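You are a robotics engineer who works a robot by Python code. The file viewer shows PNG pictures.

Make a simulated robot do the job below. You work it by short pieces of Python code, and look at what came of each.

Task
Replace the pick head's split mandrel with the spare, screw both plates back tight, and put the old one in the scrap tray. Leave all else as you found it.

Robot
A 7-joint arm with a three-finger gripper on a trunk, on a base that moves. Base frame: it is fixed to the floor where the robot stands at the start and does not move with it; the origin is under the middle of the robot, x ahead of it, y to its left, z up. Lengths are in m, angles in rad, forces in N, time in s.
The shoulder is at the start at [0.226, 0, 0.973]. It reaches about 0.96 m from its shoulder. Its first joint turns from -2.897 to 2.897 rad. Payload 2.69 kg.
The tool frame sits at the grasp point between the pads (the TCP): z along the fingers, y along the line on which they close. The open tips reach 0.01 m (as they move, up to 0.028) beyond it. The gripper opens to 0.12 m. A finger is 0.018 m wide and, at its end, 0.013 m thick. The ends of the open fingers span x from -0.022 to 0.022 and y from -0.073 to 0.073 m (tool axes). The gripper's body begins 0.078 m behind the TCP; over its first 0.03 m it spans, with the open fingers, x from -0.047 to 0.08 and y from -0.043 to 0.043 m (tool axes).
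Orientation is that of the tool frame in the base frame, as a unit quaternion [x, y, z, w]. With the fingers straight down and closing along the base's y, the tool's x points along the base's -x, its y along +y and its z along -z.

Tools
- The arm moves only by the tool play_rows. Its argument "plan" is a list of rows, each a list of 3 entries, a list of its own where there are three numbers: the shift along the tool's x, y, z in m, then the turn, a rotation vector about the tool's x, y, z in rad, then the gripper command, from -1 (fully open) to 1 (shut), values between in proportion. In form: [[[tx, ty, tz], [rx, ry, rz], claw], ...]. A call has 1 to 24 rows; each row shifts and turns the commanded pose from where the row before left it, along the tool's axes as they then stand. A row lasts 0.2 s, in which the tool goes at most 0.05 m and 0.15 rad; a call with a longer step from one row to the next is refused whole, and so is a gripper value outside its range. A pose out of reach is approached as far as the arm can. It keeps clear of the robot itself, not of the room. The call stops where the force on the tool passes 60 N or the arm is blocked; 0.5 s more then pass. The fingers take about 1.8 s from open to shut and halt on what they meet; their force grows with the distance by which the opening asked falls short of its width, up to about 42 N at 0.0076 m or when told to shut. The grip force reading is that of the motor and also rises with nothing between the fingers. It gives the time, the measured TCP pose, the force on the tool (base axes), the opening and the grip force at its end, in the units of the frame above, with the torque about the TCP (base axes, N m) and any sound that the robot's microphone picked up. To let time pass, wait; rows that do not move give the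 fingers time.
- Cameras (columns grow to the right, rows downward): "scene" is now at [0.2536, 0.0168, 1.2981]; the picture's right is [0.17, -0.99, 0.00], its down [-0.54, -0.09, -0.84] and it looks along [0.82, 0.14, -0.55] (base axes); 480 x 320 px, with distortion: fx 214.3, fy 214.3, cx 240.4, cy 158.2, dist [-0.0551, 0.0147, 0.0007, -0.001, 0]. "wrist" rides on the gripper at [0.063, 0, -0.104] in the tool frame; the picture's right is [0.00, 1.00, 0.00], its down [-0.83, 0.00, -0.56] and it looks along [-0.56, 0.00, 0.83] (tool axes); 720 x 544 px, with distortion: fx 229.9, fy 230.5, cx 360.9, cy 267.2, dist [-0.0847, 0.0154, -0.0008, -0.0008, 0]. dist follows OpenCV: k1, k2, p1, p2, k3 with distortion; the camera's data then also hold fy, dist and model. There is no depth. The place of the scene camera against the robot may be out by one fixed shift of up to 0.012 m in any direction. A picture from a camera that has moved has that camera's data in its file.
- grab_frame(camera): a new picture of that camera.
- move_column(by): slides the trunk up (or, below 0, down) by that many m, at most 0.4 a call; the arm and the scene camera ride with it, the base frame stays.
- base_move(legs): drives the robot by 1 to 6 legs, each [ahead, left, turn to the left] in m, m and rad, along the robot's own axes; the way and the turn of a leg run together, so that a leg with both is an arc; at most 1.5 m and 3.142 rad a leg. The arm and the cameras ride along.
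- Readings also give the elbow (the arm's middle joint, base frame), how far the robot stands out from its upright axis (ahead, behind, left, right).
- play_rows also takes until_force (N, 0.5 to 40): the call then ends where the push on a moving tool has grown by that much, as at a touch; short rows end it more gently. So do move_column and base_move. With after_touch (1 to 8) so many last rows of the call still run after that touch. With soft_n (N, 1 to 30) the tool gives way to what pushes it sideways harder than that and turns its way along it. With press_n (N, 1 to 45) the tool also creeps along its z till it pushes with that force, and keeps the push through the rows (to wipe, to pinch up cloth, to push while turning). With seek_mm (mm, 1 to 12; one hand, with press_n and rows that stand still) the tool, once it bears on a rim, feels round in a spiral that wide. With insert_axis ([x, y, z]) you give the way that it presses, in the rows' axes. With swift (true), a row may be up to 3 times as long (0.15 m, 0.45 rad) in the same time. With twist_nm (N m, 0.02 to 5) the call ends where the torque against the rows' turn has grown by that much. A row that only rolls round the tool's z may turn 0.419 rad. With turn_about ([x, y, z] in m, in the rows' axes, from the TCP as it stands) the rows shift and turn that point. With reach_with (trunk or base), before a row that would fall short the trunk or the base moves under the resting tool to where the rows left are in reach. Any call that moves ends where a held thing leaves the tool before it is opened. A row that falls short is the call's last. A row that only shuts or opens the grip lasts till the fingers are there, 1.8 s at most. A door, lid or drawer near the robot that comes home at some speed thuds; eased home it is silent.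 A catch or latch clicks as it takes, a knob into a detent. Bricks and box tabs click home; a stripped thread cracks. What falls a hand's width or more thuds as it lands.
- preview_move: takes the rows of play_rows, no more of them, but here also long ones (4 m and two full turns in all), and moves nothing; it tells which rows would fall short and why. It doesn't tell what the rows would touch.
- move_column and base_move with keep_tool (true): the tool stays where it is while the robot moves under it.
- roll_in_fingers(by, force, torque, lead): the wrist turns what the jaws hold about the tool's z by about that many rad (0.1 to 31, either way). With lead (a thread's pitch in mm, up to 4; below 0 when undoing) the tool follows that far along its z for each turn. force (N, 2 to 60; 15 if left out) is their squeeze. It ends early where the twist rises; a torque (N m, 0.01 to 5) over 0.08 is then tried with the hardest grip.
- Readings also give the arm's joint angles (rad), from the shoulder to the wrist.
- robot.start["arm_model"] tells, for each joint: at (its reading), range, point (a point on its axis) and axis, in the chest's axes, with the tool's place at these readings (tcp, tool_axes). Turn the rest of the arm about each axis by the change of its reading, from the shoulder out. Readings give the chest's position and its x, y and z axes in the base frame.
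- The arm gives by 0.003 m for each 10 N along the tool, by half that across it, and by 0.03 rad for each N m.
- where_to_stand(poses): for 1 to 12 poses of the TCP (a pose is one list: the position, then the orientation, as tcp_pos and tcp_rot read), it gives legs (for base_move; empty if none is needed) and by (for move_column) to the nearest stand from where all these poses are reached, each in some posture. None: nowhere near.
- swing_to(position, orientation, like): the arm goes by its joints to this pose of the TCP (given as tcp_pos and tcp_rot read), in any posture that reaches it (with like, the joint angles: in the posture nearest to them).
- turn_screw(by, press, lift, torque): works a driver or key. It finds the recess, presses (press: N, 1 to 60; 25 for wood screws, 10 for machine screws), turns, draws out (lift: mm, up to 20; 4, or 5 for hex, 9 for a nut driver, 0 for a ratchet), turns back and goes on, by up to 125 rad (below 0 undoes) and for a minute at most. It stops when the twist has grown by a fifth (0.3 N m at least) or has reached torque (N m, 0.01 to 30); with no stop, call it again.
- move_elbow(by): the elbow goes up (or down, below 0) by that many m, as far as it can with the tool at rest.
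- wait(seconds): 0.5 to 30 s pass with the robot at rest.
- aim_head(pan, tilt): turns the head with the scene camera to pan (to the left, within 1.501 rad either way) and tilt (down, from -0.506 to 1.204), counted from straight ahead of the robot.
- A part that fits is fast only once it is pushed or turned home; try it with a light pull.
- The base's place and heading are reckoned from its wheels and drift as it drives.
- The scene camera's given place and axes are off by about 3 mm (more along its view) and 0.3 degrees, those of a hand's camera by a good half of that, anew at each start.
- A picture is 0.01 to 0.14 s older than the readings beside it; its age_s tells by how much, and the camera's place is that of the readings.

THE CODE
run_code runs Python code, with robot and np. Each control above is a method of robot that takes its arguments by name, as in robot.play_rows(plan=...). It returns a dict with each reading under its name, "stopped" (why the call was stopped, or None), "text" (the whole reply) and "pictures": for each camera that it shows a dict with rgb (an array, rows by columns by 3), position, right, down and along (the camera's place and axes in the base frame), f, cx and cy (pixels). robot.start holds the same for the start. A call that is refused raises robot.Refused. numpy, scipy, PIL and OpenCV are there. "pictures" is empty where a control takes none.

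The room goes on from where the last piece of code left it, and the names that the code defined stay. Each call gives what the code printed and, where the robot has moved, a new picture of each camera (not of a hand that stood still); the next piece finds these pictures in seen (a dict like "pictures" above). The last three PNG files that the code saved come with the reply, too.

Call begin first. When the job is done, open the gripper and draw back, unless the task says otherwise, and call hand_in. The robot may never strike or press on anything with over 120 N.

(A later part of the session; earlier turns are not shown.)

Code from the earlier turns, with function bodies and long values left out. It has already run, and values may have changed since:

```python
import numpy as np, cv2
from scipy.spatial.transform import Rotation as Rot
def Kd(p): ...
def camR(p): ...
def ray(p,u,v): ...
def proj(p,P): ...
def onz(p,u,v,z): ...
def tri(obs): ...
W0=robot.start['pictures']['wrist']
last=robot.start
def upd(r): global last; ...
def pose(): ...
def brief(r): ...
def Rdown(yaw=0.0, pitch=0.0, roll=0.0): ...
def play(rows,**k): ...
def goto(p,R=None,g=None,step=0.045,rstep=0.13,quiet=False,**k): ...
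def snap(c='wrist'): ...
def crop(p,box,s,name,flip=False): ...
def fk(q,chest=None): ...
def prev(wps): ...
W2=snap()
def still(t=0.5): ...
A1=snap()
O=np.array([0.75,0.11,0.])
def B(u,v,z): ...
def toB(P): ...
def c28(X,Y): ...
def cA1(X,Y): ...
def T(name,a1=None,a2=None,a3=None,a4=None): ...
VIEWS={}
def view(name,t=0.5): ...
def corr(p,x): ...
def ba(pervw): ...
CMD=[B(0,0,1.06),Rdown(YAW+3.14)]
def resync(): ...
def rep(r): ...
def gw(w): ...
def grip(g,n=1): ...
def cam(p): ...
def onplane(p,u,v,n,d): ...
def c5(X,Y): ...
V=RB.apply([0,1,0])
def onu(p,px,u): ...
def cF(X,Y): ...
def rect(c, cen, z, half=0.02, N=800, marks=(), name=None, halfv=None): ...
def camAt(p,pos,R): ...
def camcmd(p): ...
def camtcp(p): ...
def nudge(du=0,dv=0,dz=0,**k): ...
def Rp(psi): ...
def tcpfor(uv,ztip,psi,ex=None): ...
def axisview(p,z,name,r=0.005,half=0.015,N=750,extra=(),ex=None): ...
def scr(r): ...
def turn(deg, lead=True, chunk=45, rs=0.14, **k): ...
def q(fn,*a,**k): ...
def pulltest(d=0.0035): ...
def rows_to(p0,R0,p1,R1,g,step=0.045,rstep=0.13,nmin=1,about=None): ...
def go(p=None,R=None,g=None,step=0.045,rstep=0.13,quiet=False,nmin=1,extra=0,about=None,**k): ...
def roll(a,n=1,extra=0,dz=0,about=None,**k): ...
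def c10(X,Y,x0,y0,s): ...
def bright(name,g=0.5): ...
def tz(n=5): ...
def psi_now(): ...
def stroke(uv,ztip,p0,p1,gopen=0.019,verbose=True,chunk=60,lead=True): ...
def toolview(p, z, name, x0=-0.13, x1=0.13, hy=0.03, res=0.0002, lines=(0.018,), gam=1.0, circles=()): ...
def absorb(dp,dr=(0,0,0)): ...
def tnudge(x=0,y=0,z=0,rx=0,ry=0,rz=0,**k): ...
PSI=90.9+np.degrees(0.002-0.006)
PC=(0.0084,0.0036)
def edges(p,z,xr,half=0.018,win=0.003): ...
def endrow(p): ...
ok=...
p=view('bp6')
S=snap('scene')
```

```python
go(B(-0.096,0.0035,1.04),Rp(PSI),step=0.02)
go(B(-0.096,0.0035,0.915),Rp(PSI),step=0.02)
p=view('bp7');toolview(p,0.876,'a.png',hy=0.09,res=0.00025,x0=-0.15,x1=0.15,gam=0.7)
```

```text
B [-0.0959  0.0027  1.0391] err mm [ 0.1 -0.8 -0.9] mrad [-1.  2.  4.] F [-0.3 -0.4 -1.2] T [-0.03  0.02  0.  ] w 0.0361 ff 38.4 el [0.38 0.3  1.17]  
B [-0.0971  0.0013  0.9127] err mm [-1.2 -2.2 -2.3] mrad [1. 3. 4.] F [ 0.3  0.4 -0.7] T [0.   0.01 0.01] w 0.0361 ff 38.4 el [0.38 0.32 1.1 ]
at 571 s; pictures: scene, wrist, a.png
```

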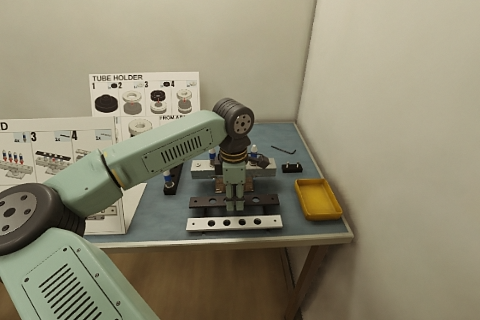

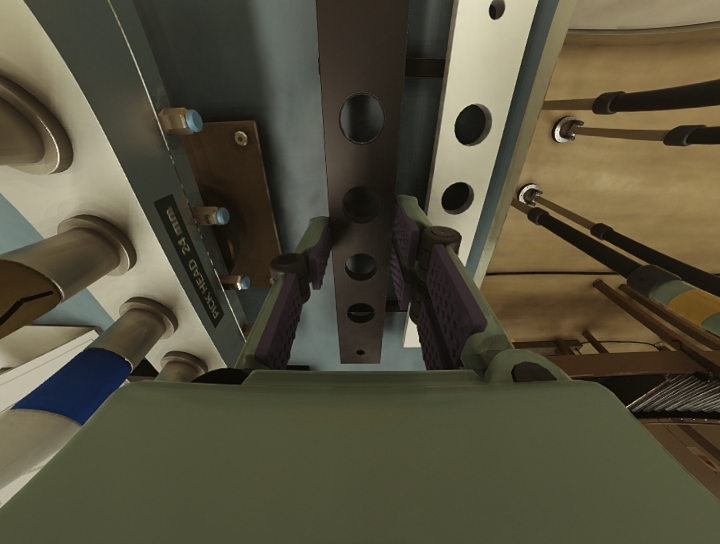

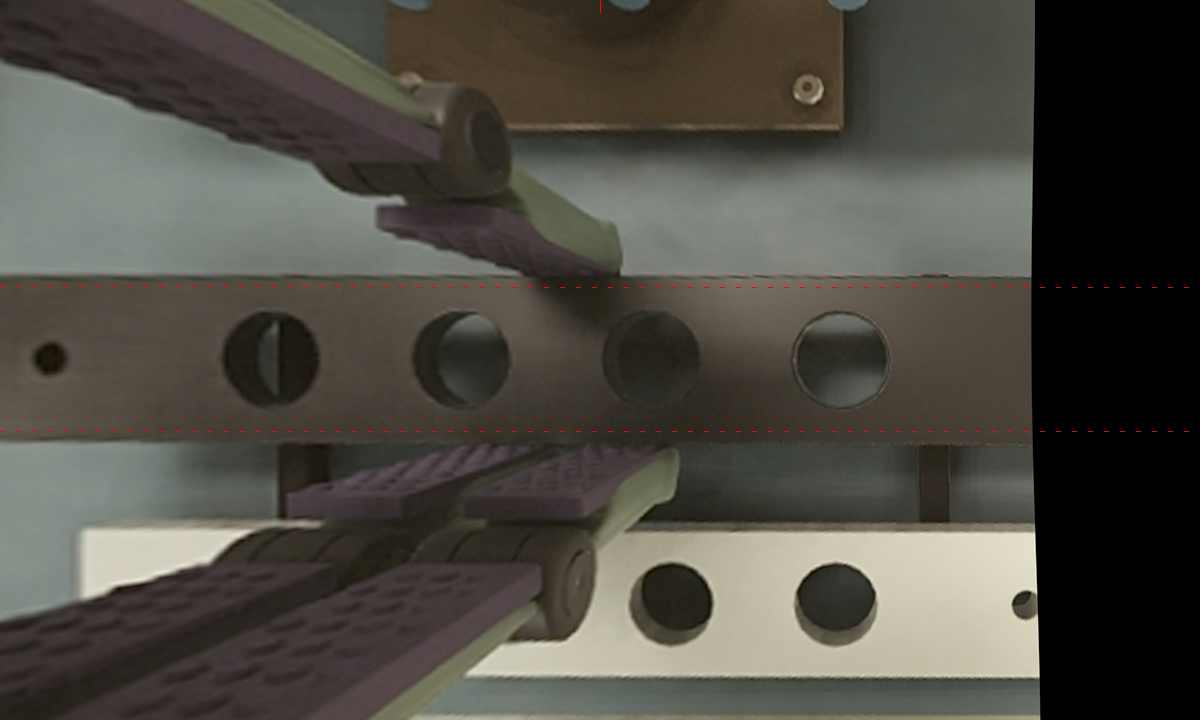

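```python
go(B(-0.0955,0.0035,0.900),Rp(PSI),step=0.005)
r=nudge(dz=-0.012,step=0.001,until_force=3);rep(still())
assert r['stopped']
BLACK_PARK=(CMD[0].copy(),CMD[1],np.array(last['tcp_pos']))
grip(gw(0.044),2);p=view('bp8');toolview(p,0.876,'a.png',gam=0.6)
nudge(dz=0.02,step=0.005)
go(B(-0.0955,0.0035,1.06),Rp(PSI))
go(B(0.0085,-0.0175,1.055),Rp(PSI),g=gw(0.036))
p=view('m0');rep(last);toolview(p,0.9445,'b.png',x0=-0.15,x1=0.11,lines=())
```

```text
B [-0.0956  0.0033  0.8982] err mm [-0.1 -0.2 -1.8] mrad [-2.  4.  4.] F [-0.2  0.  -1.4] T [-0.01  0.    0.  ] w 0.0361 ff 38.6 el [0.38 0.32 1.1 ]  
B [-0.0955  0.0029  0.8945] err mm [-0.  -0.6  0. ] mrad [1. 3. 4.] F [0.1 0.4 0.6] T [-0.01  0.    0.04] w 0.0361 ff 39.0 el [0.38 0.32 1.09] stopped in row 8: the force on the tool changed by as much as was asked; the commanded pose now lies on the row's line, as far along as the tool got 
B [-0.0955  0.0029  0.8945] err mm [-0.  -0.6  0. ] mrad [1. 3. 4.] F [0.2 0.1 0.1] T [-0.04  0.03  0.01] w 0.0361 ff 38.2 el [0.38 0.32 1.09]  
B [-0.0954  0.0028  0.8945] err mm [ 0.1 -0.7  0. ] mrad [1. 3. 4.] F [ 0.1 -0.1 -0.1] T [0.02 0.02 0.03] w 0.0444 ff 0.7 el [0.38 0.32 1.09]  
B [-0.0965  0.0032  0.9143] err mm [-1.1 -0.3 -0.2] mrad [1. 3. 4.] F [ 0.3 -0.7 -0.7] T [-0.03  0.03  0.01] w 0.0444 ff 0.0 el [0.38 0.32 1.1 ]  
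B [-0.0967  0.0018  1.0592] err mm [-1.2 -1.7 -0.8] mrad [-2.  4.  4.] F [ 0.1 -0.2 -1.2] T [ 0.04 -0.03  0.03] w 0.0444 ff 0.1 el [0.38 0.3  1.17]  
B [ 0.0078 -0.0188  1.0519] err mm [-0.8 -1.3 -3.1] mrad [-1. 12.  1.] F [-0.1 -0.2  0.6] T [ 0.04 -0.03 -0.01] w 0.0356 ff 0.1 el [0.46 0.24 1.17]  
B [ 0.0074 -0.0185  1.0523] err mm [-1.1 -0.9 -2.7] mrad [-2.  4.  1.] F [-0.2 -0.1  0. ] T [-0.03 -0.01  0.  ] w 0.0356 ff 0.2 el [0.45 0.25 1.17]
at 580 s; pictures: scene, wrist, a.png, b.png
```

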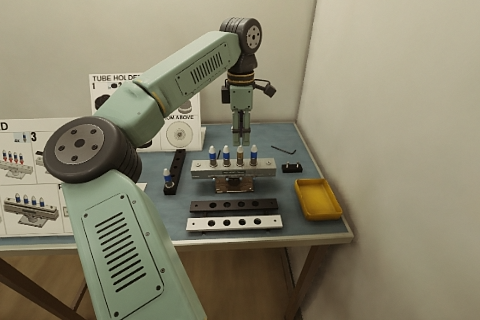

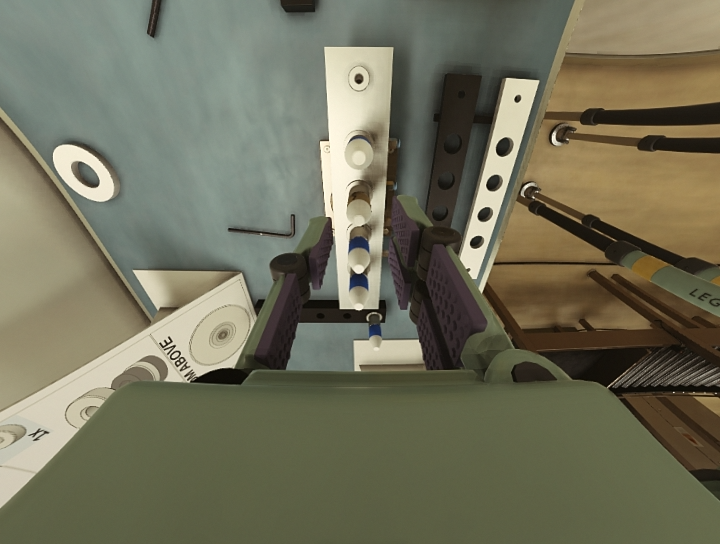

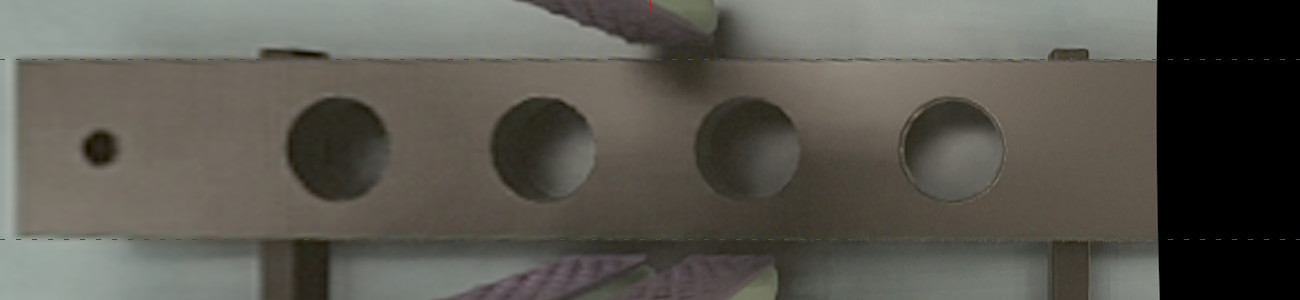

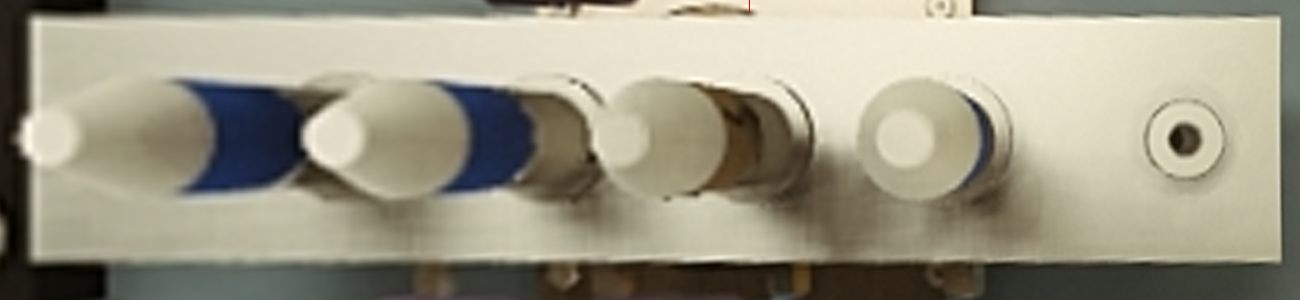

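```python
absorb((-0.6,-1.0,-0.8),(0,4,2))
go(B(0.0088,-0.0178,1.02),Rp(PSI),step=0.01)
go(B(0.0088,-0.0178,0.988),Rp(PSI),step=0.004,until_force=3)
p=view('m1');rep(last);toolview(p,1.0063,'a.png',x0=-0.03,x1=0.07,hy=0.025,res=0.0001,lines=(0.01,),circles=[(0,0,0.0045),(0.041,0,0.0045)]);
```

```text
B [ 0.0084 -0.0171  1.0206] err mm [-0.3  0.7  0.6] mrad [-3. -5.  3.] F [-0.3 -0.3 -0.1] T [-0.03  0.02  0.  ] w 0.0356 ff 0.0 el [0.45 0.26 1.16]  
B [ 0.01   -0.018   0.9895] err mm [ 1.2 -0.1  1.5] mrad [-3. -2.  1.] F [-0.2  0.1  0.5] T [ 0.03 -0.01  0.  ] w 0.0356 ff 0.1 el [0.45 0.26 1.14]  
B [ 0.01   -0.018   0.9897] err mm [ 1.2 -0.1  1.7] mrad [-2. -4.  1.] F [-0.1  0.3 -0.2] T [ 0.01 -0.03 -0.01] w 0.0356 ff 0.1 el [0.45 0.26 1.14]
at 584 s; pictures: scene, wrist, a.png
```

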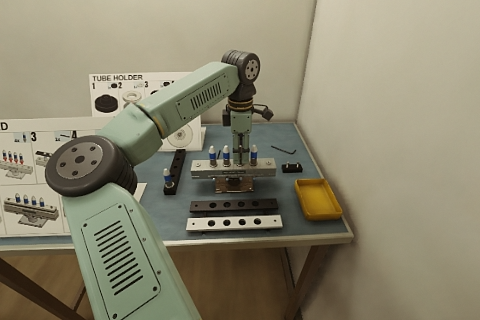

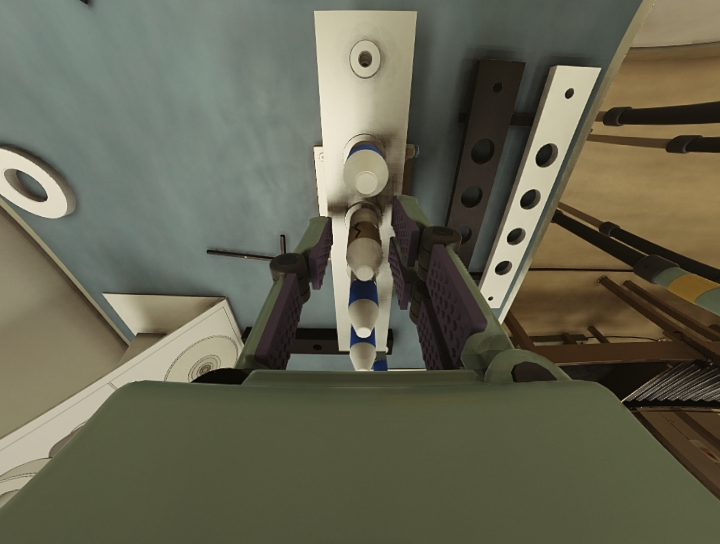

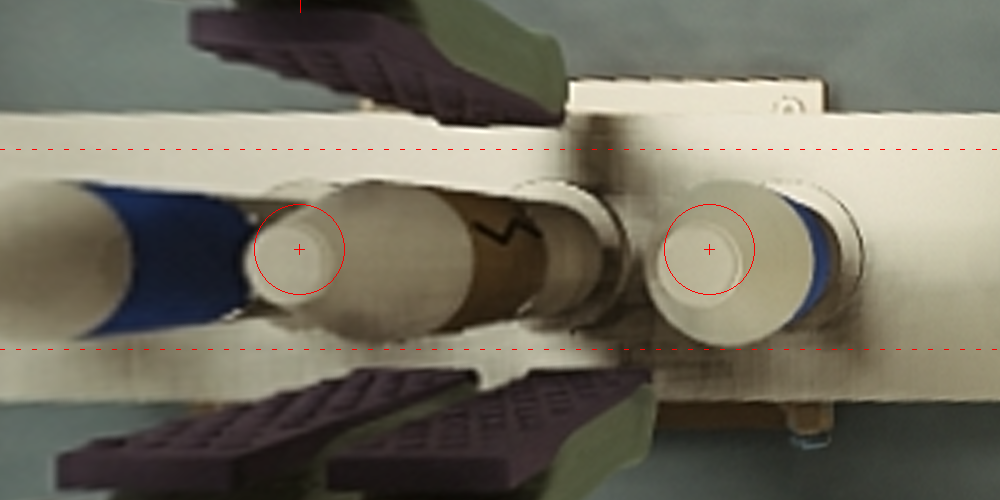

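```python
tnudge(x=-0.0009,y=0.0009)
grip(gw(0.025));grip(gw(0.0145),2);rep(still(1))
M3_POSE=(CMD[0].copy(),CMD[1],np.array(last['tcp_pos']))
p=view('m2');toolview(p,1.0063,'a.png',x0=-0.03,x1=0.07,hy=0.025,res=0.0001,lines=(0.01,),circles=[(0,0,0.0045),(0.041,0,0.0045)])
ok=True
for i in range(8):
    r=nudge(dz=0.003,step=0.0015,extra=2)
    if r['stopped'] or r['width']<0.016 or np.linalg.norm(r['mean force'])>5: ok=False;break
p=view('m3');crop(p,(300,140,430,320),6,'b.png');S=snap('scene');crop(S,(170,100,310,200),8,'c.png')
```

```text
B [ 0.0085 -0.0175  0.9881] err mm [ 0.6 -0.5  0.1] mrad [-2. -4.  1.] F [-1.  -0.5  0.5] T [-0.   -0.02  0.  ] w 0.0356 ff 0.0 el [0.45 0.26 1.14]  
B [ 0.0085 -0.0175  0.9881] err mm [ 0.6 -0.5  0.1] mrad [-2. -4.  1.] F [-0.1  0.   0.2] T [-0.03 -0.    0.  ] w 0.0244 ff 0.1 el [0.45 0.26 1.14]  
B [ 0.0084 -0.0174  0.9881] err mm [ 0.5 -0.5  0.1] mrad [-3. -2.  1.] F [ 0.1 -0.2  0.1] T [-0.   -0.02  0.01] w 0.0179 ff 15.8 el [0.45 0.26 1.14]  
B [ 0.0084 -0.0174  0.9881] err mm [ 0.5 -0.5  0.1] mrad [-3. -2.  1.] F [-0.2 -0.2 -0. ] T [0.01 0.02 0.01] w 0.0179 ff 16.1 el [0.45 0.26 1.14]  
B [ 0.0082 -0.0169  0.9923] err mm [0.3 0.1 1.3] mrad [-2. -4.  1.] F [ 0.2  0.4 -0.8] T [0.   0.02 0.01] w 0.0179 ff 15.8 el [0.45 0.26 1.14]  
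B [ 0.0086 -0.0166  0.9951] err mm [0.8 0.4 1.1] mrad [-2. -6.  1.] F [ 0.7  0.1 -0.9] T [-0.01 -0.01  0.01] w 0.0179 ff 15.9 el [0.45 0.26 1.14]  
B [ 0.0088 -0.017   0.9973] err mm [ 0.9 -0.1  0.3] mrad [-3. -5. -1.] F [-0.1 -0.1 -0.7] T [-0.01 -0.01  0.01] w 0.0179 ff 15.7 el [0.45 0.26 1.14]  
B [ 0.0083 -0.0163  0.9998] err mm [ 0.4  0.6 -0.2] mrad [-1. -8.  1.] F [ 2.4  0.2 -1.1] T [-0.03 -0.12 -0.01] w 0.0179 ff 16.2 el [0.45 0.26 1.14]  
B [ 0.0082 -0.0167  1.0033] err mm [0.4 0.2 0.3] mrad [-2. -4. -1.] F [ 0.7 -0.3 -1.2] T [-0.01  0.01  0.  ] w 0.0179 ff 15.9 el [0.45 0.26 1.15]  
B [ 0.008  -0.0163  1.0066] err mm [0.1 0.6 0.6] mrad [-0. -2. -1.] F [-0.4 -0.1 -1.1] T [0.02 0.03 0.  ] w 0.0179 ff 16.1 el [0.45 0.26 1.15]  
B [ 0.0078 -0.0165  1.0091] err mm [-0.   0.4  0.1] mrad [-2. -4. -1.] F [-0.  -0.1 -0.6] T [-0.02  0.    0.01] w 0.0179 ff 16.3 el [0.45 0.26 1.15]  
B [ 0.0082 -0.0169  1.0122] err mm [0.3 0.1 0.2] mrad [-2. -4. -1.] F [ 0.1  0.1 -0.6] T [-0.01 -0.03  0.  ] w 0.0179 ff 15.8 el [0.45 0.26 1.15]
at 595 s; pictures: scene, wrist, a.png, b.png, c.png
```

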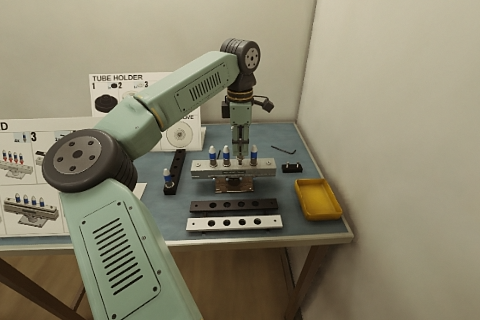

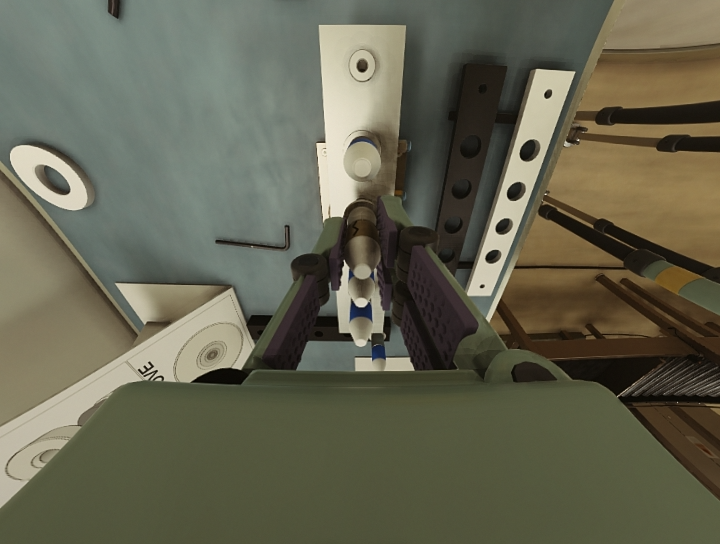

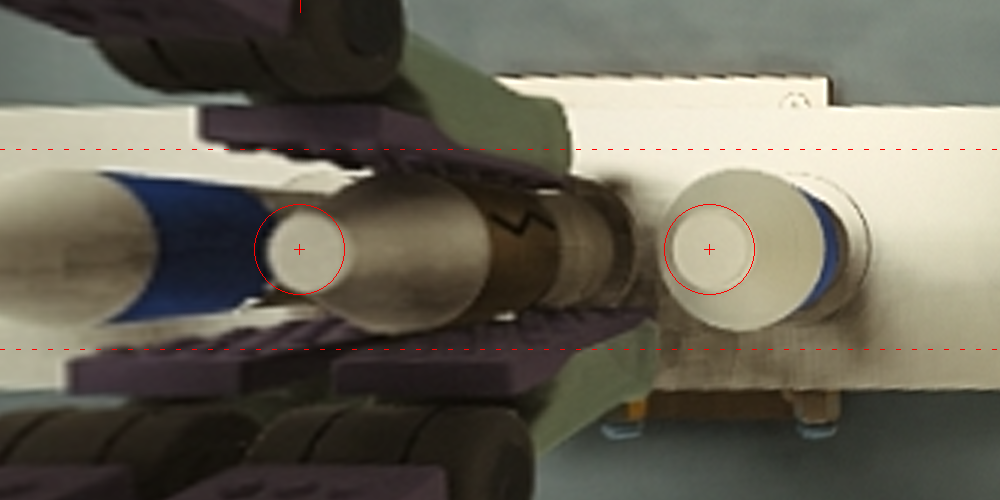

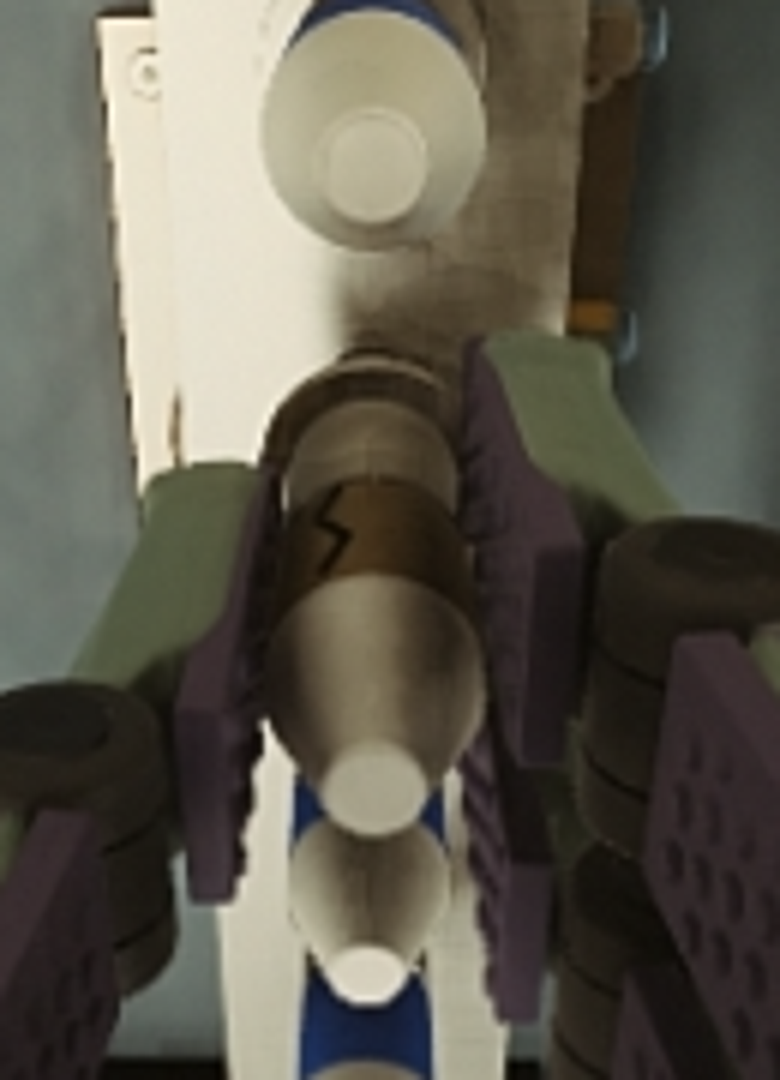

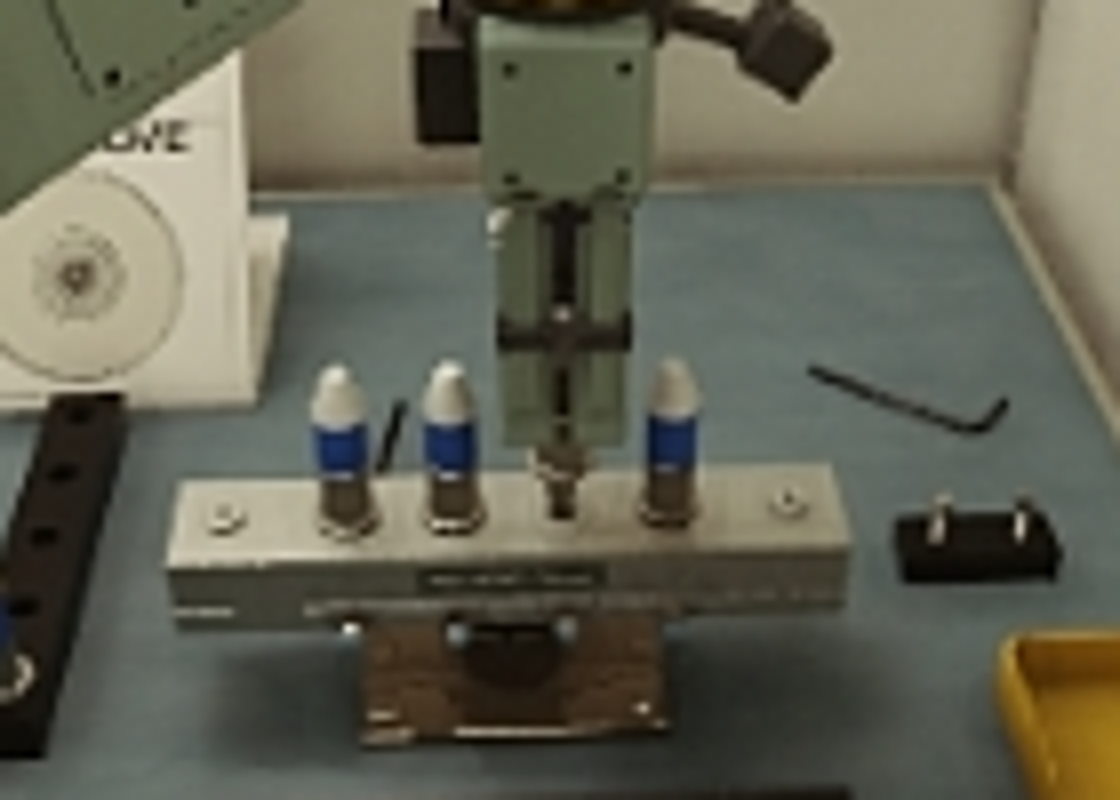

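```python
nudge(dz=0.02,step=0.005);p=view('m4');toolview(p,0.9415,'a.png',x0=-0.03,x1=0.11,hy=0.03,res=0.00012,lines=(),circles=[(0,0,0.006)])
go(CMD[0]+[0,0,0.05],step=0.02)
c=camtcp(VIEWS['bh1a'])
for px in [(58,178),(245,161),(262,287),(133,287)]: print(toB(onz(c,*px,0.893)))
c=camtcp(VIEWS['bh1c'])
for px in [(0,183),(222,167),(256,307),(107,305)]: print(toB(onz(c,*px,0.893)))
c=cam(A1)
for px in [(75,54),(170,51),(207,188),(145,191)]: print(toB(onz(c,*px,0.893)))
```

```text
B [ 0.0088 -0.0175  1.0329] err mm [ 0.9 -0.6  0.9] mrad [-2. -4. -1.] F [0.3 0.4 0.2] T [0.04 0.02 0.02] w 0.0179 ff 16.2 el [0.45 0.25 1.16]  
B [ 0.0084 -0.016   1.0835] err mm [0.5 0.9 1.5] mrad [-2. -4. -1.] F [ 0.2  0.5 -0.9] T [-0.02 -0.02 -0.01] w 0.0179 ff 16.3 el [0.45 0.23 1.18]  
[-0.1445 -0.1928  0.893 ]
[-0.0062 -0.186   0.893 ]
[-0.018  -0.2876  0.893 ]
[-0.1432 -0.2897  0.893 ]
[-0.1394 -0.1935  0.893 ]
[-0.0061 -0.1875  0.893 ]
[-0.0119 -0.2862  0.893 ]
[-0.1388 -0.2879  0.893 ]
[-0.1504 -0.2842  0.893 ]
[-0.1518 -0.1864  0.893 ]
[-0.0149 -0.1932  0.893 ]
[-0.0137 -0.2822  0.893 ]
at 598 s; pictures: scene, wrist, a.png
```

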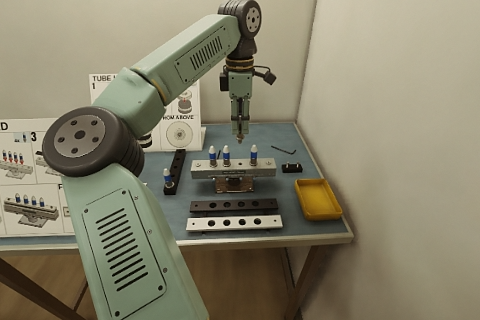

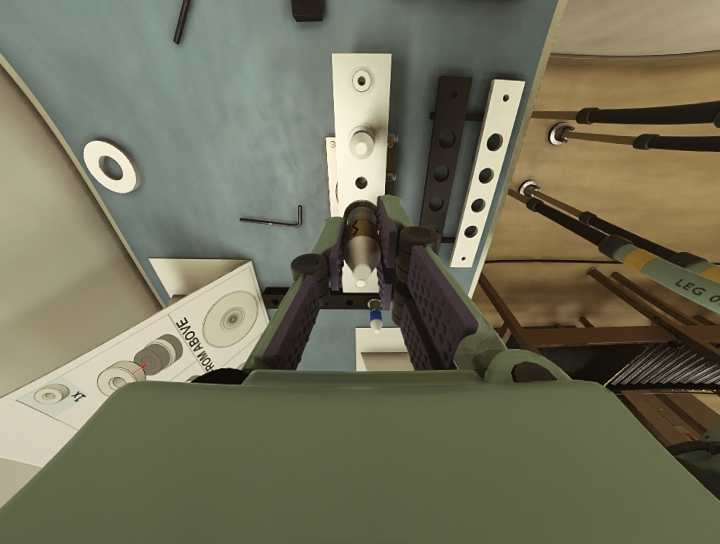

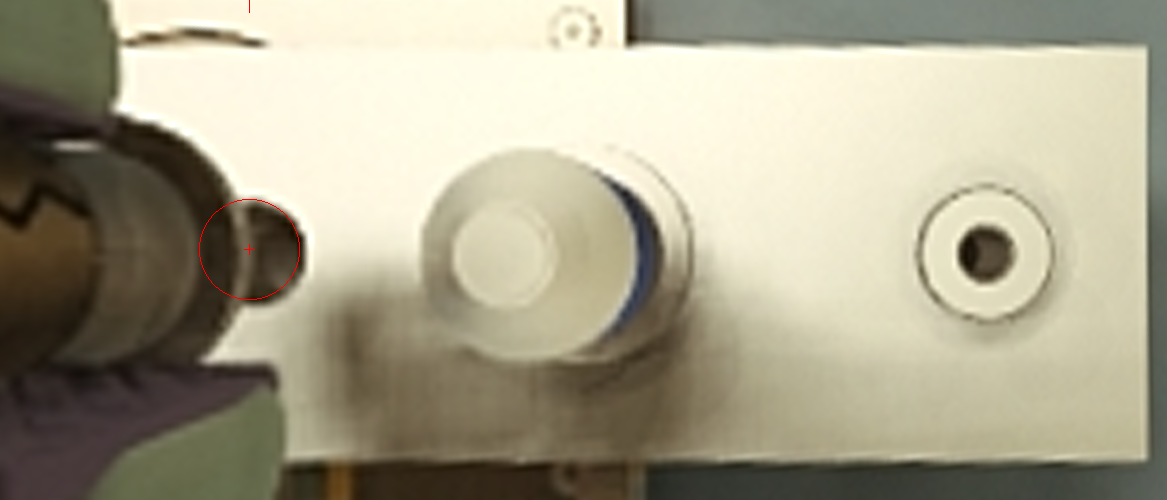

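```python
c=cam(W0)
for px in [(269,3),(300,110),(330,215)]: print('skirting top?',toB(onz(c,*px,0.08)),'floor',toB(onz(c,*px,0.0)))
c=camtcp(VIEWS['bh1a'])
for px in [(275,276),(670,272),(400,277)]: print('table edge',toB(onz(c,*px,0.862)))
crop(W0,(230,0,390,280),4,'a.png')
def Rt(psi,pitch): return Rot.from_rotvec(-V*np.radians(pitch))*Rp(psi)
print(Rt(180,50).apply([0,0,1]),Rt(180,50).apply([1,0,0]))
prev([(B(-0.06,-0.15,1.05),Rp(180)),(B(-0.088,-0.232,0.99),Rt(180,50)),(B(-0.088,-0.232,0.905),Rt(180,50))])
```

```text
skirting top? [-0.7653 -0.3247  0.08  ] floor [-0.7951 -0.3419  0.    ]
skirting top? [-0.4322 -0.3213  0.08  ] floor [-0.4378 -0.3383  0.    ]
skirting top? [ 0.0305 -0.3198  0.08  ] floor [ 0.0585 -0.3366  0.    ]
table edge [-0.0181 -0.2983  0.862 ]
table edge [ 0.4167 -0.2928  0.862 ]
table edge [ 0.1075 -0.2989  0.862 ]
[ 0.7504  0.154  -0.6428] [0.6297 0.1293 0.766 ]
every row is in reach
at 598 s; pictures: scene, wrist, a.png
```

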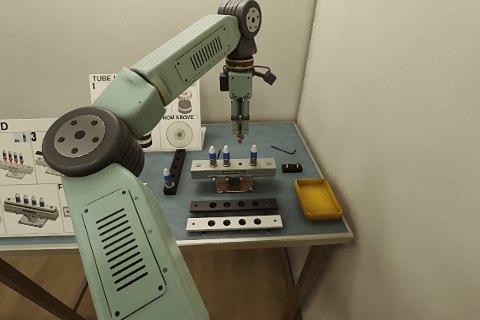

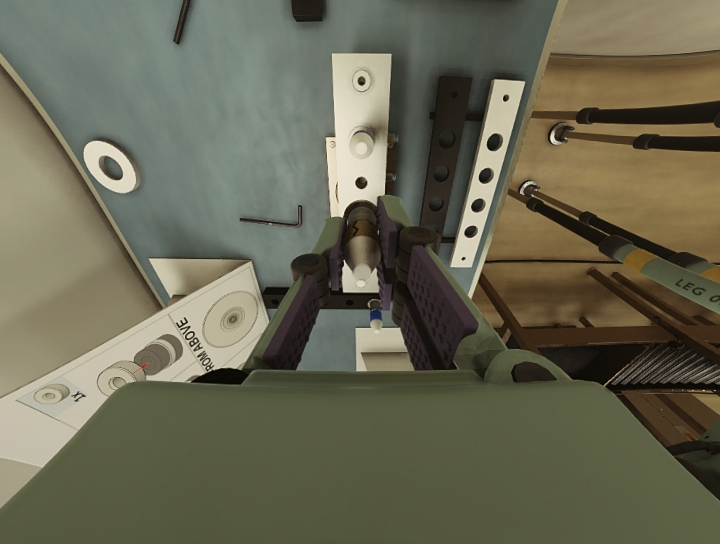

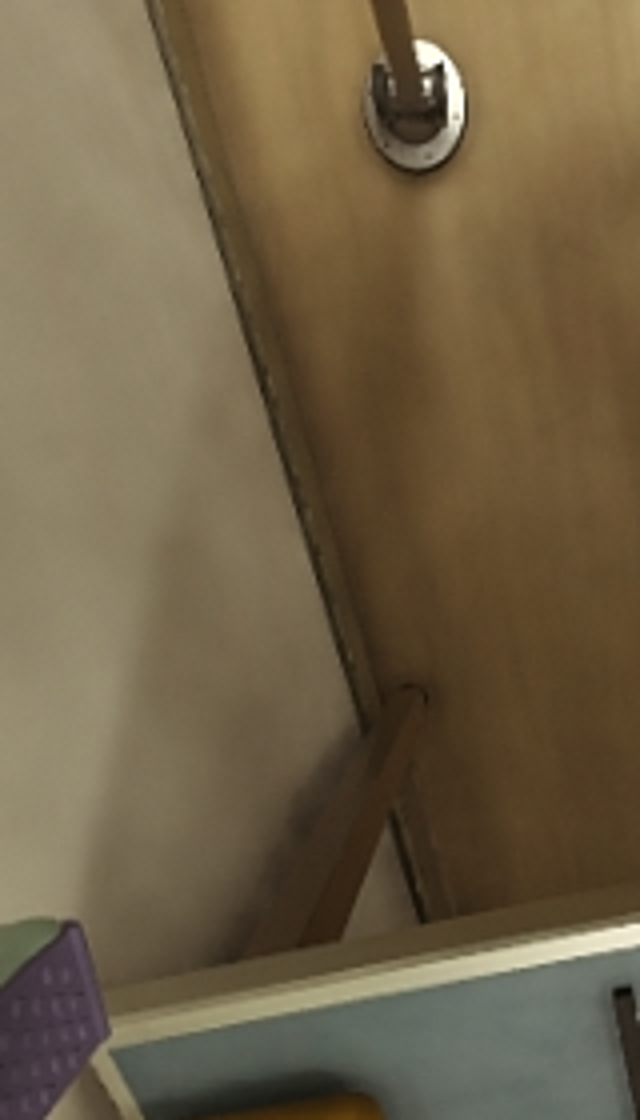

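```python
RT=Rot.from_euler('z',np.radians(-10))*Rt(180,50)
prev([(B(-0.06,-0.15,1.06),Rp(170)),(B(-0.09,-0.233,0.99),RT),(B(-0.09,-0.233,0.905),RT)])
go(B(-0.06,-0.15,1.06),Rp(170),step=0.03)
go(B(-0.09,-0.233,0.99),RT,step=0.02,rstep=0.1)
go(B(-0.09,-0.233,0.94),RT,step=0.01)
print(last['joint angles'])
p=view('t1');S=snap('scene');crop(S,(230,110,400,260),6,'c.png')
```

```text
every row is in reach
B [-0.0611 -0.1516  1.0585] err mm [-1.2 -1.6 -1.5] mrad [-1. -5. -6.] F [-1.1  1.1 -0.5] T [-0.02 -0.01  0.  ] w 0.0179 ff 15.9 el [0.47 0.2  1.21]  
B [-0.0901 -0.2321  0.9902] err mm [-0.1  0.9  0.2] mrad [ 0. -8. -7.] F [ 0.5 -0.2 -0.8] T [ 0.04 -0.02  0.  ] w 0.0179 ff 16.0 el [0.48 0.22 1.16]  
B [-0.0905 -0.2312  0.9379] err mm [-0.5  1.8 -2.1] mrad [ 1. -3. -7.] F [-0.4 -0.4 -1. ] T [0.02 0.01 0.  ] w 0.0179 ff 15.9 el [0.5  0.22 1.14]  
[-0.778, 1.854, 1.508, 2.37, 2.206, 1.494, -1.712]
at 605 s; pictures: scene, wrist, c.png
```

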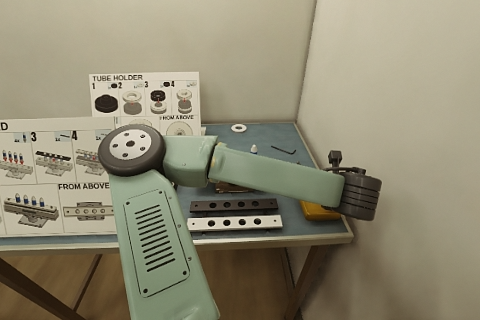

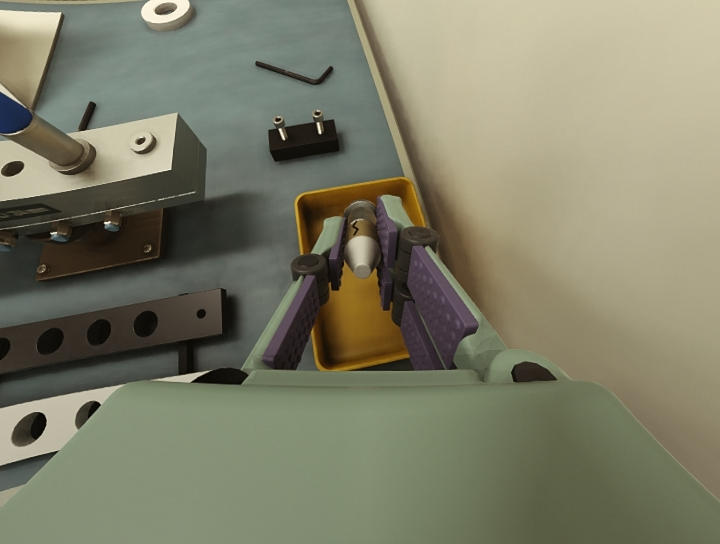

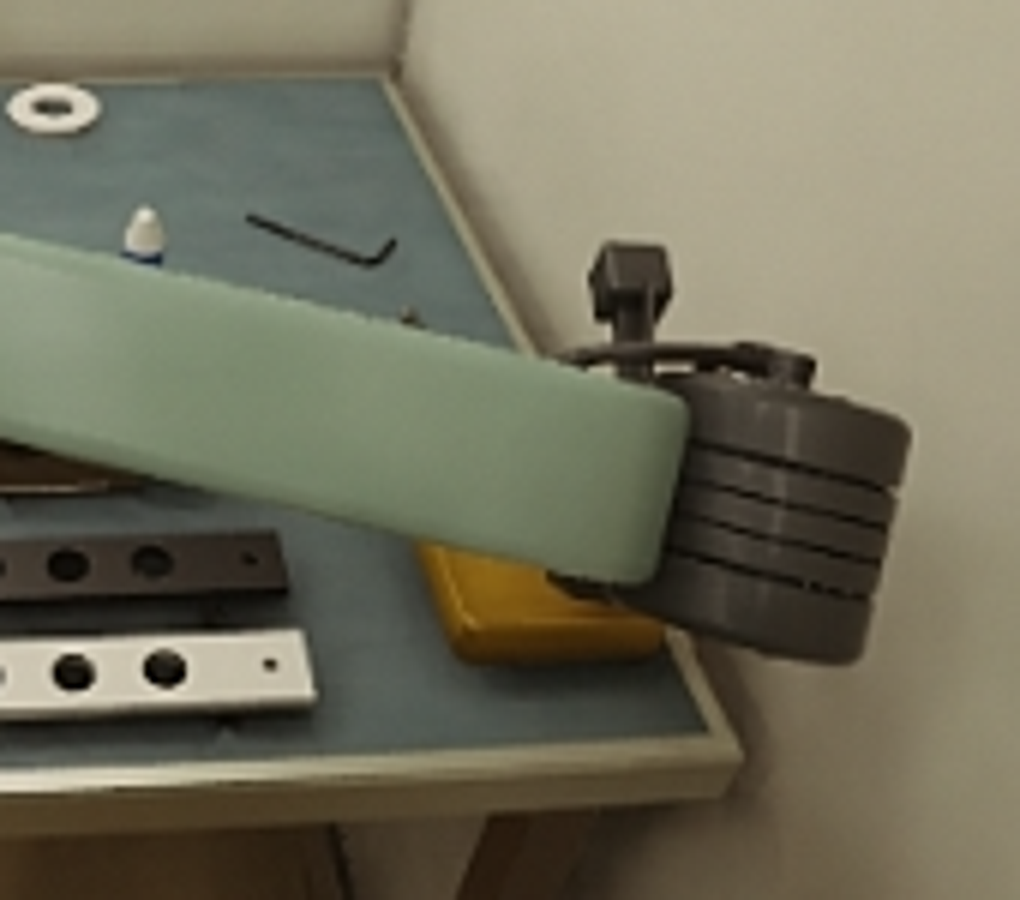

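```python
nudge(dz=-0.02,step=0.005,until_force=2.5)
r=nudge(dz=-0.018,step=0.0015,until_force=2)
p=view('t2');crop(p,(270,150,460,380),4,'a.png')
if r['stopped']:
    grip(gw(0.022),2);r=grip(gw(0.034),3);print(r['text'])
    p=view('t3');crop(p,(270,150,460,380),4,'b.png')
```

```text
B [-0.0906 -0.232   0.9213] err mm [-0.6  1.   1.3] mrad [ 0. -3. -5.] F [-0.2 -0.2 -0.8] T [-0.02 -0.01  0.02] w 0.0179 ff 15.5 el [0.5  0.22 1.13]  
B [-0.0894 -0.2332  0.9096] err mm [ 0.6 -0.2  0. ] mrad [ 0. -3. -5.] F [ 0.4  0.1 -1. ] T [0.04 0.   0.  ] w 0.0179 ff 16.4 el [0.5  0.22 1.12] stopped in row 9: the force on the tool changed by as much as was asked; the commanded pose now lies on the row's line, as far along as the tool got 
B [-0.0892 -0.2332  0.9097] err mm [ 0.8 -0.2  0.1] mrad [ 0. -3. -5.] F [ 0.3 -0.3 -0.4] T [-0.01  0.01  0.01] w 0.0217 ff 0.5 el [0.5  0.22 1.12]  
B [-0.0893 -0.2332  0.9096] err mm [ 0.7 -0.2  0. ] mrad [ 0. -3. -5.] F [-0.1 -0.  -0. ] T [ 0.06 -0.    0.  ] w 0.0336 ff 0.0 el [0.5  0.22 1.12]  
time_s: 610.4
tcp_pos: [0.7094, -0.1364, 0.9096]
tcp_rot: [0.906, 0.01, 0.424, -0.005]
contact_force: [0.3, 0.1, 0.3]
mean force: [-0.06, -0.02, -0.05]
wrist_torque: [0.06, 0.01, 0.0]
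width: 0.0336
finger_force: 0.0
joint angles: [-0.761, 1.815, 1.588, 2.375, 2.288, 1.487, -1.745]
elbow: [0.4996, 0.2179, 1.1232]
joints allow a turn about the tool's z of: [4.887, -1.92]
trunk travel left (down, up): [-0.613, 0.0]
robot x, y, heading: [-0.0012, 0.0009, -0.002]
stands out: [0.746, 0.306, 0.306, 0.306]
chest position: [0.1252, 0.0001, 1.0365]
chest axes: [[1.0, 0.0, 0.0], [0.0, 1.0, 0.0], [0.0, 0.0, 1.0]]
head pan, tilt: [0.171, 0.649]
at 611 s; pictures: scene, wrist, a.png, b.png
```

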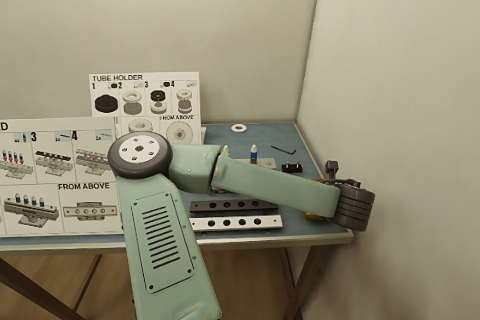

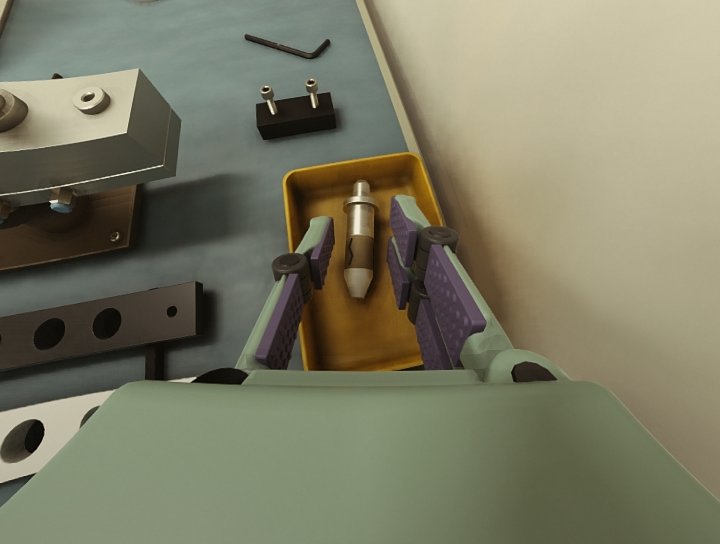

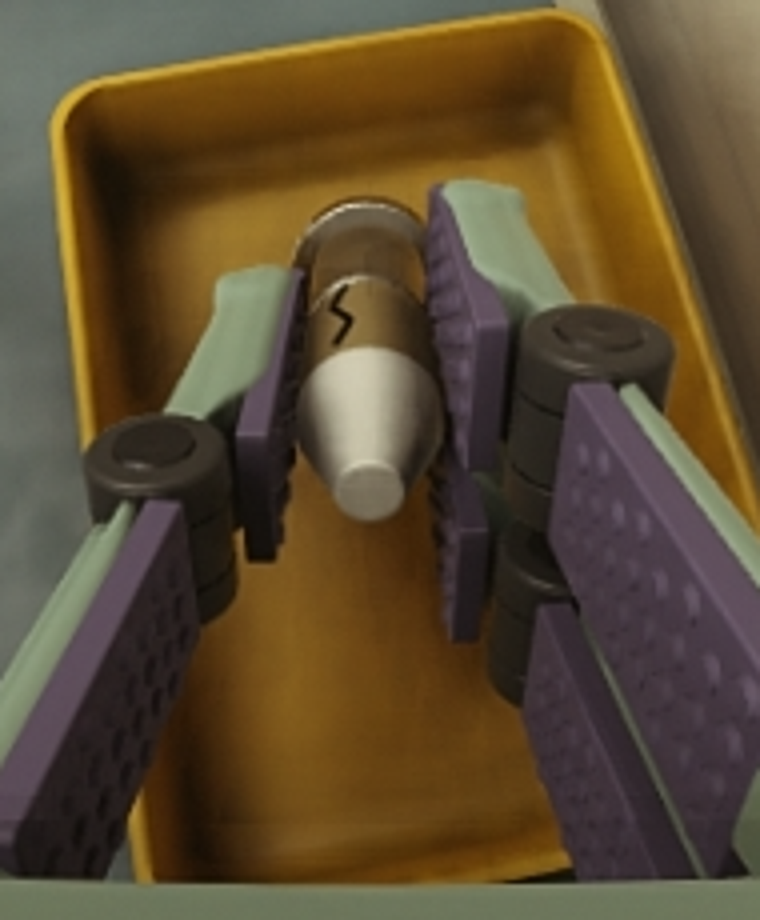

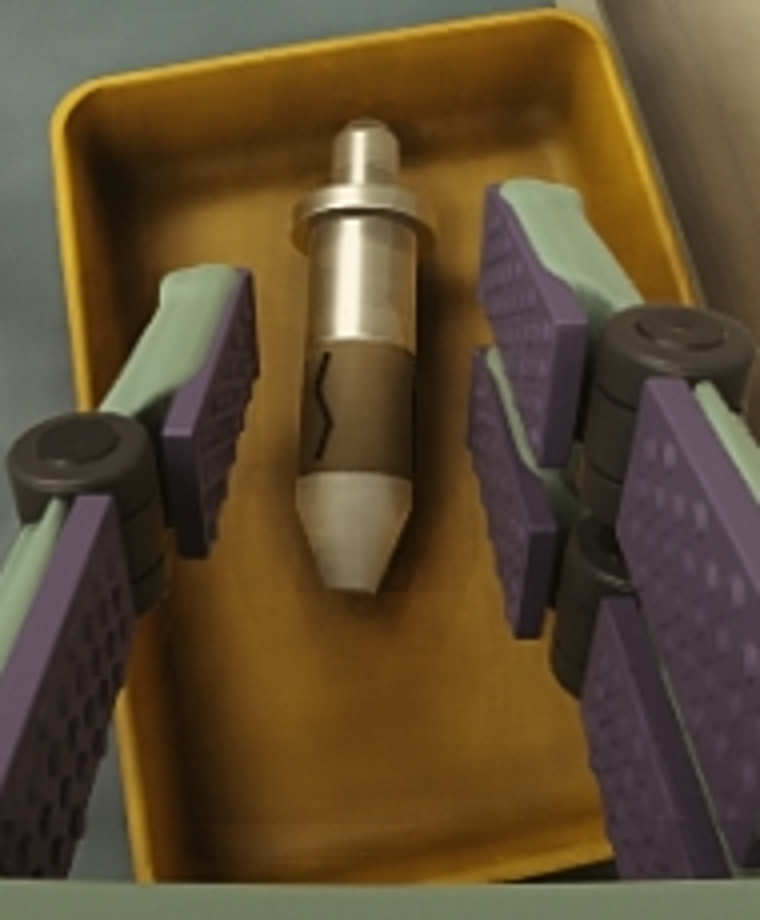

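```python
go(CMD[0]+[0,0,0.08],step=0.01)
go(B(-0.06,-0.15,1.06),Rp(170),step=0.03,rstep=0.1)
go(B(-0.03,0.05,1.07),Rp(PSI),g=gw(0.036))
c=cam(W2);print('BR',toB(onz(c,308,120,0.862)),toB(onz(cam(A1),627,29,0.862)))
for vv in (0.28,0.29,0.30): print(vv,toB(onplane(c,274,350,V,O@V+vv)),toB(onplane(c,308,120,V,O@V+vv)))
S=snap('scene')
for vv in (0.28,0.29,0.30): print(vv,toB(onplane(S,117,118,V,O@V+vv)),toB(onplane(S,125,234,V,O@V+vv)))
print(toB(fk(last['joint angles'])[2]))
```

```text
B [-0.0898 -0.2313  0.9894] err mm [ 0.1  1.7 -0.2] mrad [ 0. -3. -5.] F [-1.   0.3  0.9] T [-0.01  0.03 -0.04] w 0.0336 ff 0.1 el [0.49 0.22 1.16]  
B [-0.06   -0.1489  1.0598] err mm [ 0.   1.1 -0.2] mrad [-2.  1. -6.] F [-0.7  0.   0.3] T [-0.02 -0.04  0.  ] w 0.0336 ff 0.0 el [0.49 0.2  1.16]  
B [-0.0289  0.0498  1.0708] err mm [ 1.1 -0.2  0.8] mrad [-4. -1. -2.] F [ 0.7 -0.5  0. ] T [ 0.03 -0.01 -0.02] w 0.0356 ff 0.0 el [0.4  0.28 1.17]  
BR [-0.1757  0.2864  0.862 ] [-0.1795  0.289   0.862 ]
0.28 [0.6052 0.28   1.0345] [-0.0494  0.28    0.6393]
0.29 [-0.019   0.29    1.1242] [-0.2464  0.29    0.9869]
0.3 [-0.6431  0.3     1.2139] [-0.4435  0.3     1.3344]
0.28 [-0.0548  0.28    1.1323] [-0.2033  0.28    0.8965]
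0.29 [-0.0382  0.29    1.1242] [-0.1921  0.29    0.8797]
0.3 [-0.0215  0.3     1.116 ] [-0.1809  0.3     0.8628]
[[-0.5352 -0.0022  1.1346]
 [-0.5352 -0.0022  1.0346]
 [-0.4734  0.078   1.0723]
 [-0.3055  0.2415  1.1713]
 [-0.2047  0.1995  1.2222]
 [-0.0291  0.0509  1.306 ]
 [-0.029   0.0506  1.236 ]]
at 618 s; pictures: scene, wrist
```

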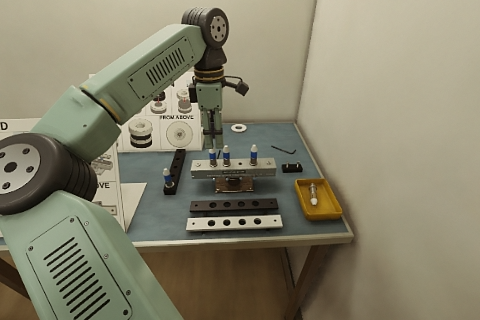

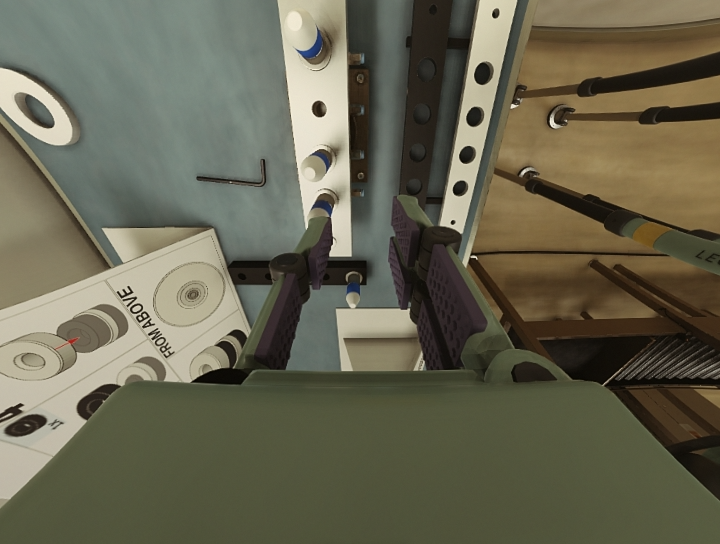

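```python
def cardclear():
    pts=toB(fk(last['joint angles'])[2]);E=np.linspace([-0.178,0.288,0.862],[-0.03,0.288,1.122],30);E=np.vstack([E,np.linspace([-0.03,0.288,1.122],[-0.03,0.7,1.122],40)])
    A=np.vstack([np.linspace(pts[i],pts[i+1],20) for i in (2,3,4,5)])
    d=np.linalg.norm(A[:,None]-E[None],axis=2);print('axis-card distance %.3f'%d.min(),'elbow',pts[3])
SP=(-0.0200,0.2030)
go(B(SP[0],SP[1],1.06),Rp(PSI),step=0.03);cardclear()
go(B(SP[0],SP[1],0.99),Rp(PSI),step=0.01,until_force=4);cardclear()
p=view('sp1');rep(last);toolview(p,0.9477,'a.png',x0=-0.03,x1=0.07,hy=0.025,res=0.0001,lines=(0.01,),circles=[(0,0,0.0045)]);
```

```text
B [-0.0185  0.2027  1.0595] err mm [ 1.5 -0.4 -0.5] mrad [-5.  1.  1.] F [ 0.3  0.4 -0.2] T [-0.01  0.02 -0.04] w 0.0356 ff 0.0 el [0.35 0.31 1.17]  
axis-card distance 0.134 elbow [-0.3508  0.2802  1.1689]
B [-0.019   0.2033  0.9919] err mm [0.9 0.3 1.9] mrad [-3.  1.  1.] F [ 0.6 -0.   0.2] T [ 0.02  0.03 -0.01] w 0.0356 ff 0.0 el [0.34 0.33 1.13]  
axis-card distance 0.091 elbow [-0.3572  0.2978  1.1349]
B [-0.0191  0.2036  0.9921] err mm [0.8 0.6 2.1] mrad [-3.  1.  1.] F [ 0.1 -0.1  0.3] T [ 0.01 -0.    0.05] w 0.0356 ff 0.0 el [0.34 0.33 1.13]
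at 623 s; pictures: scene, wrist, a.png
```

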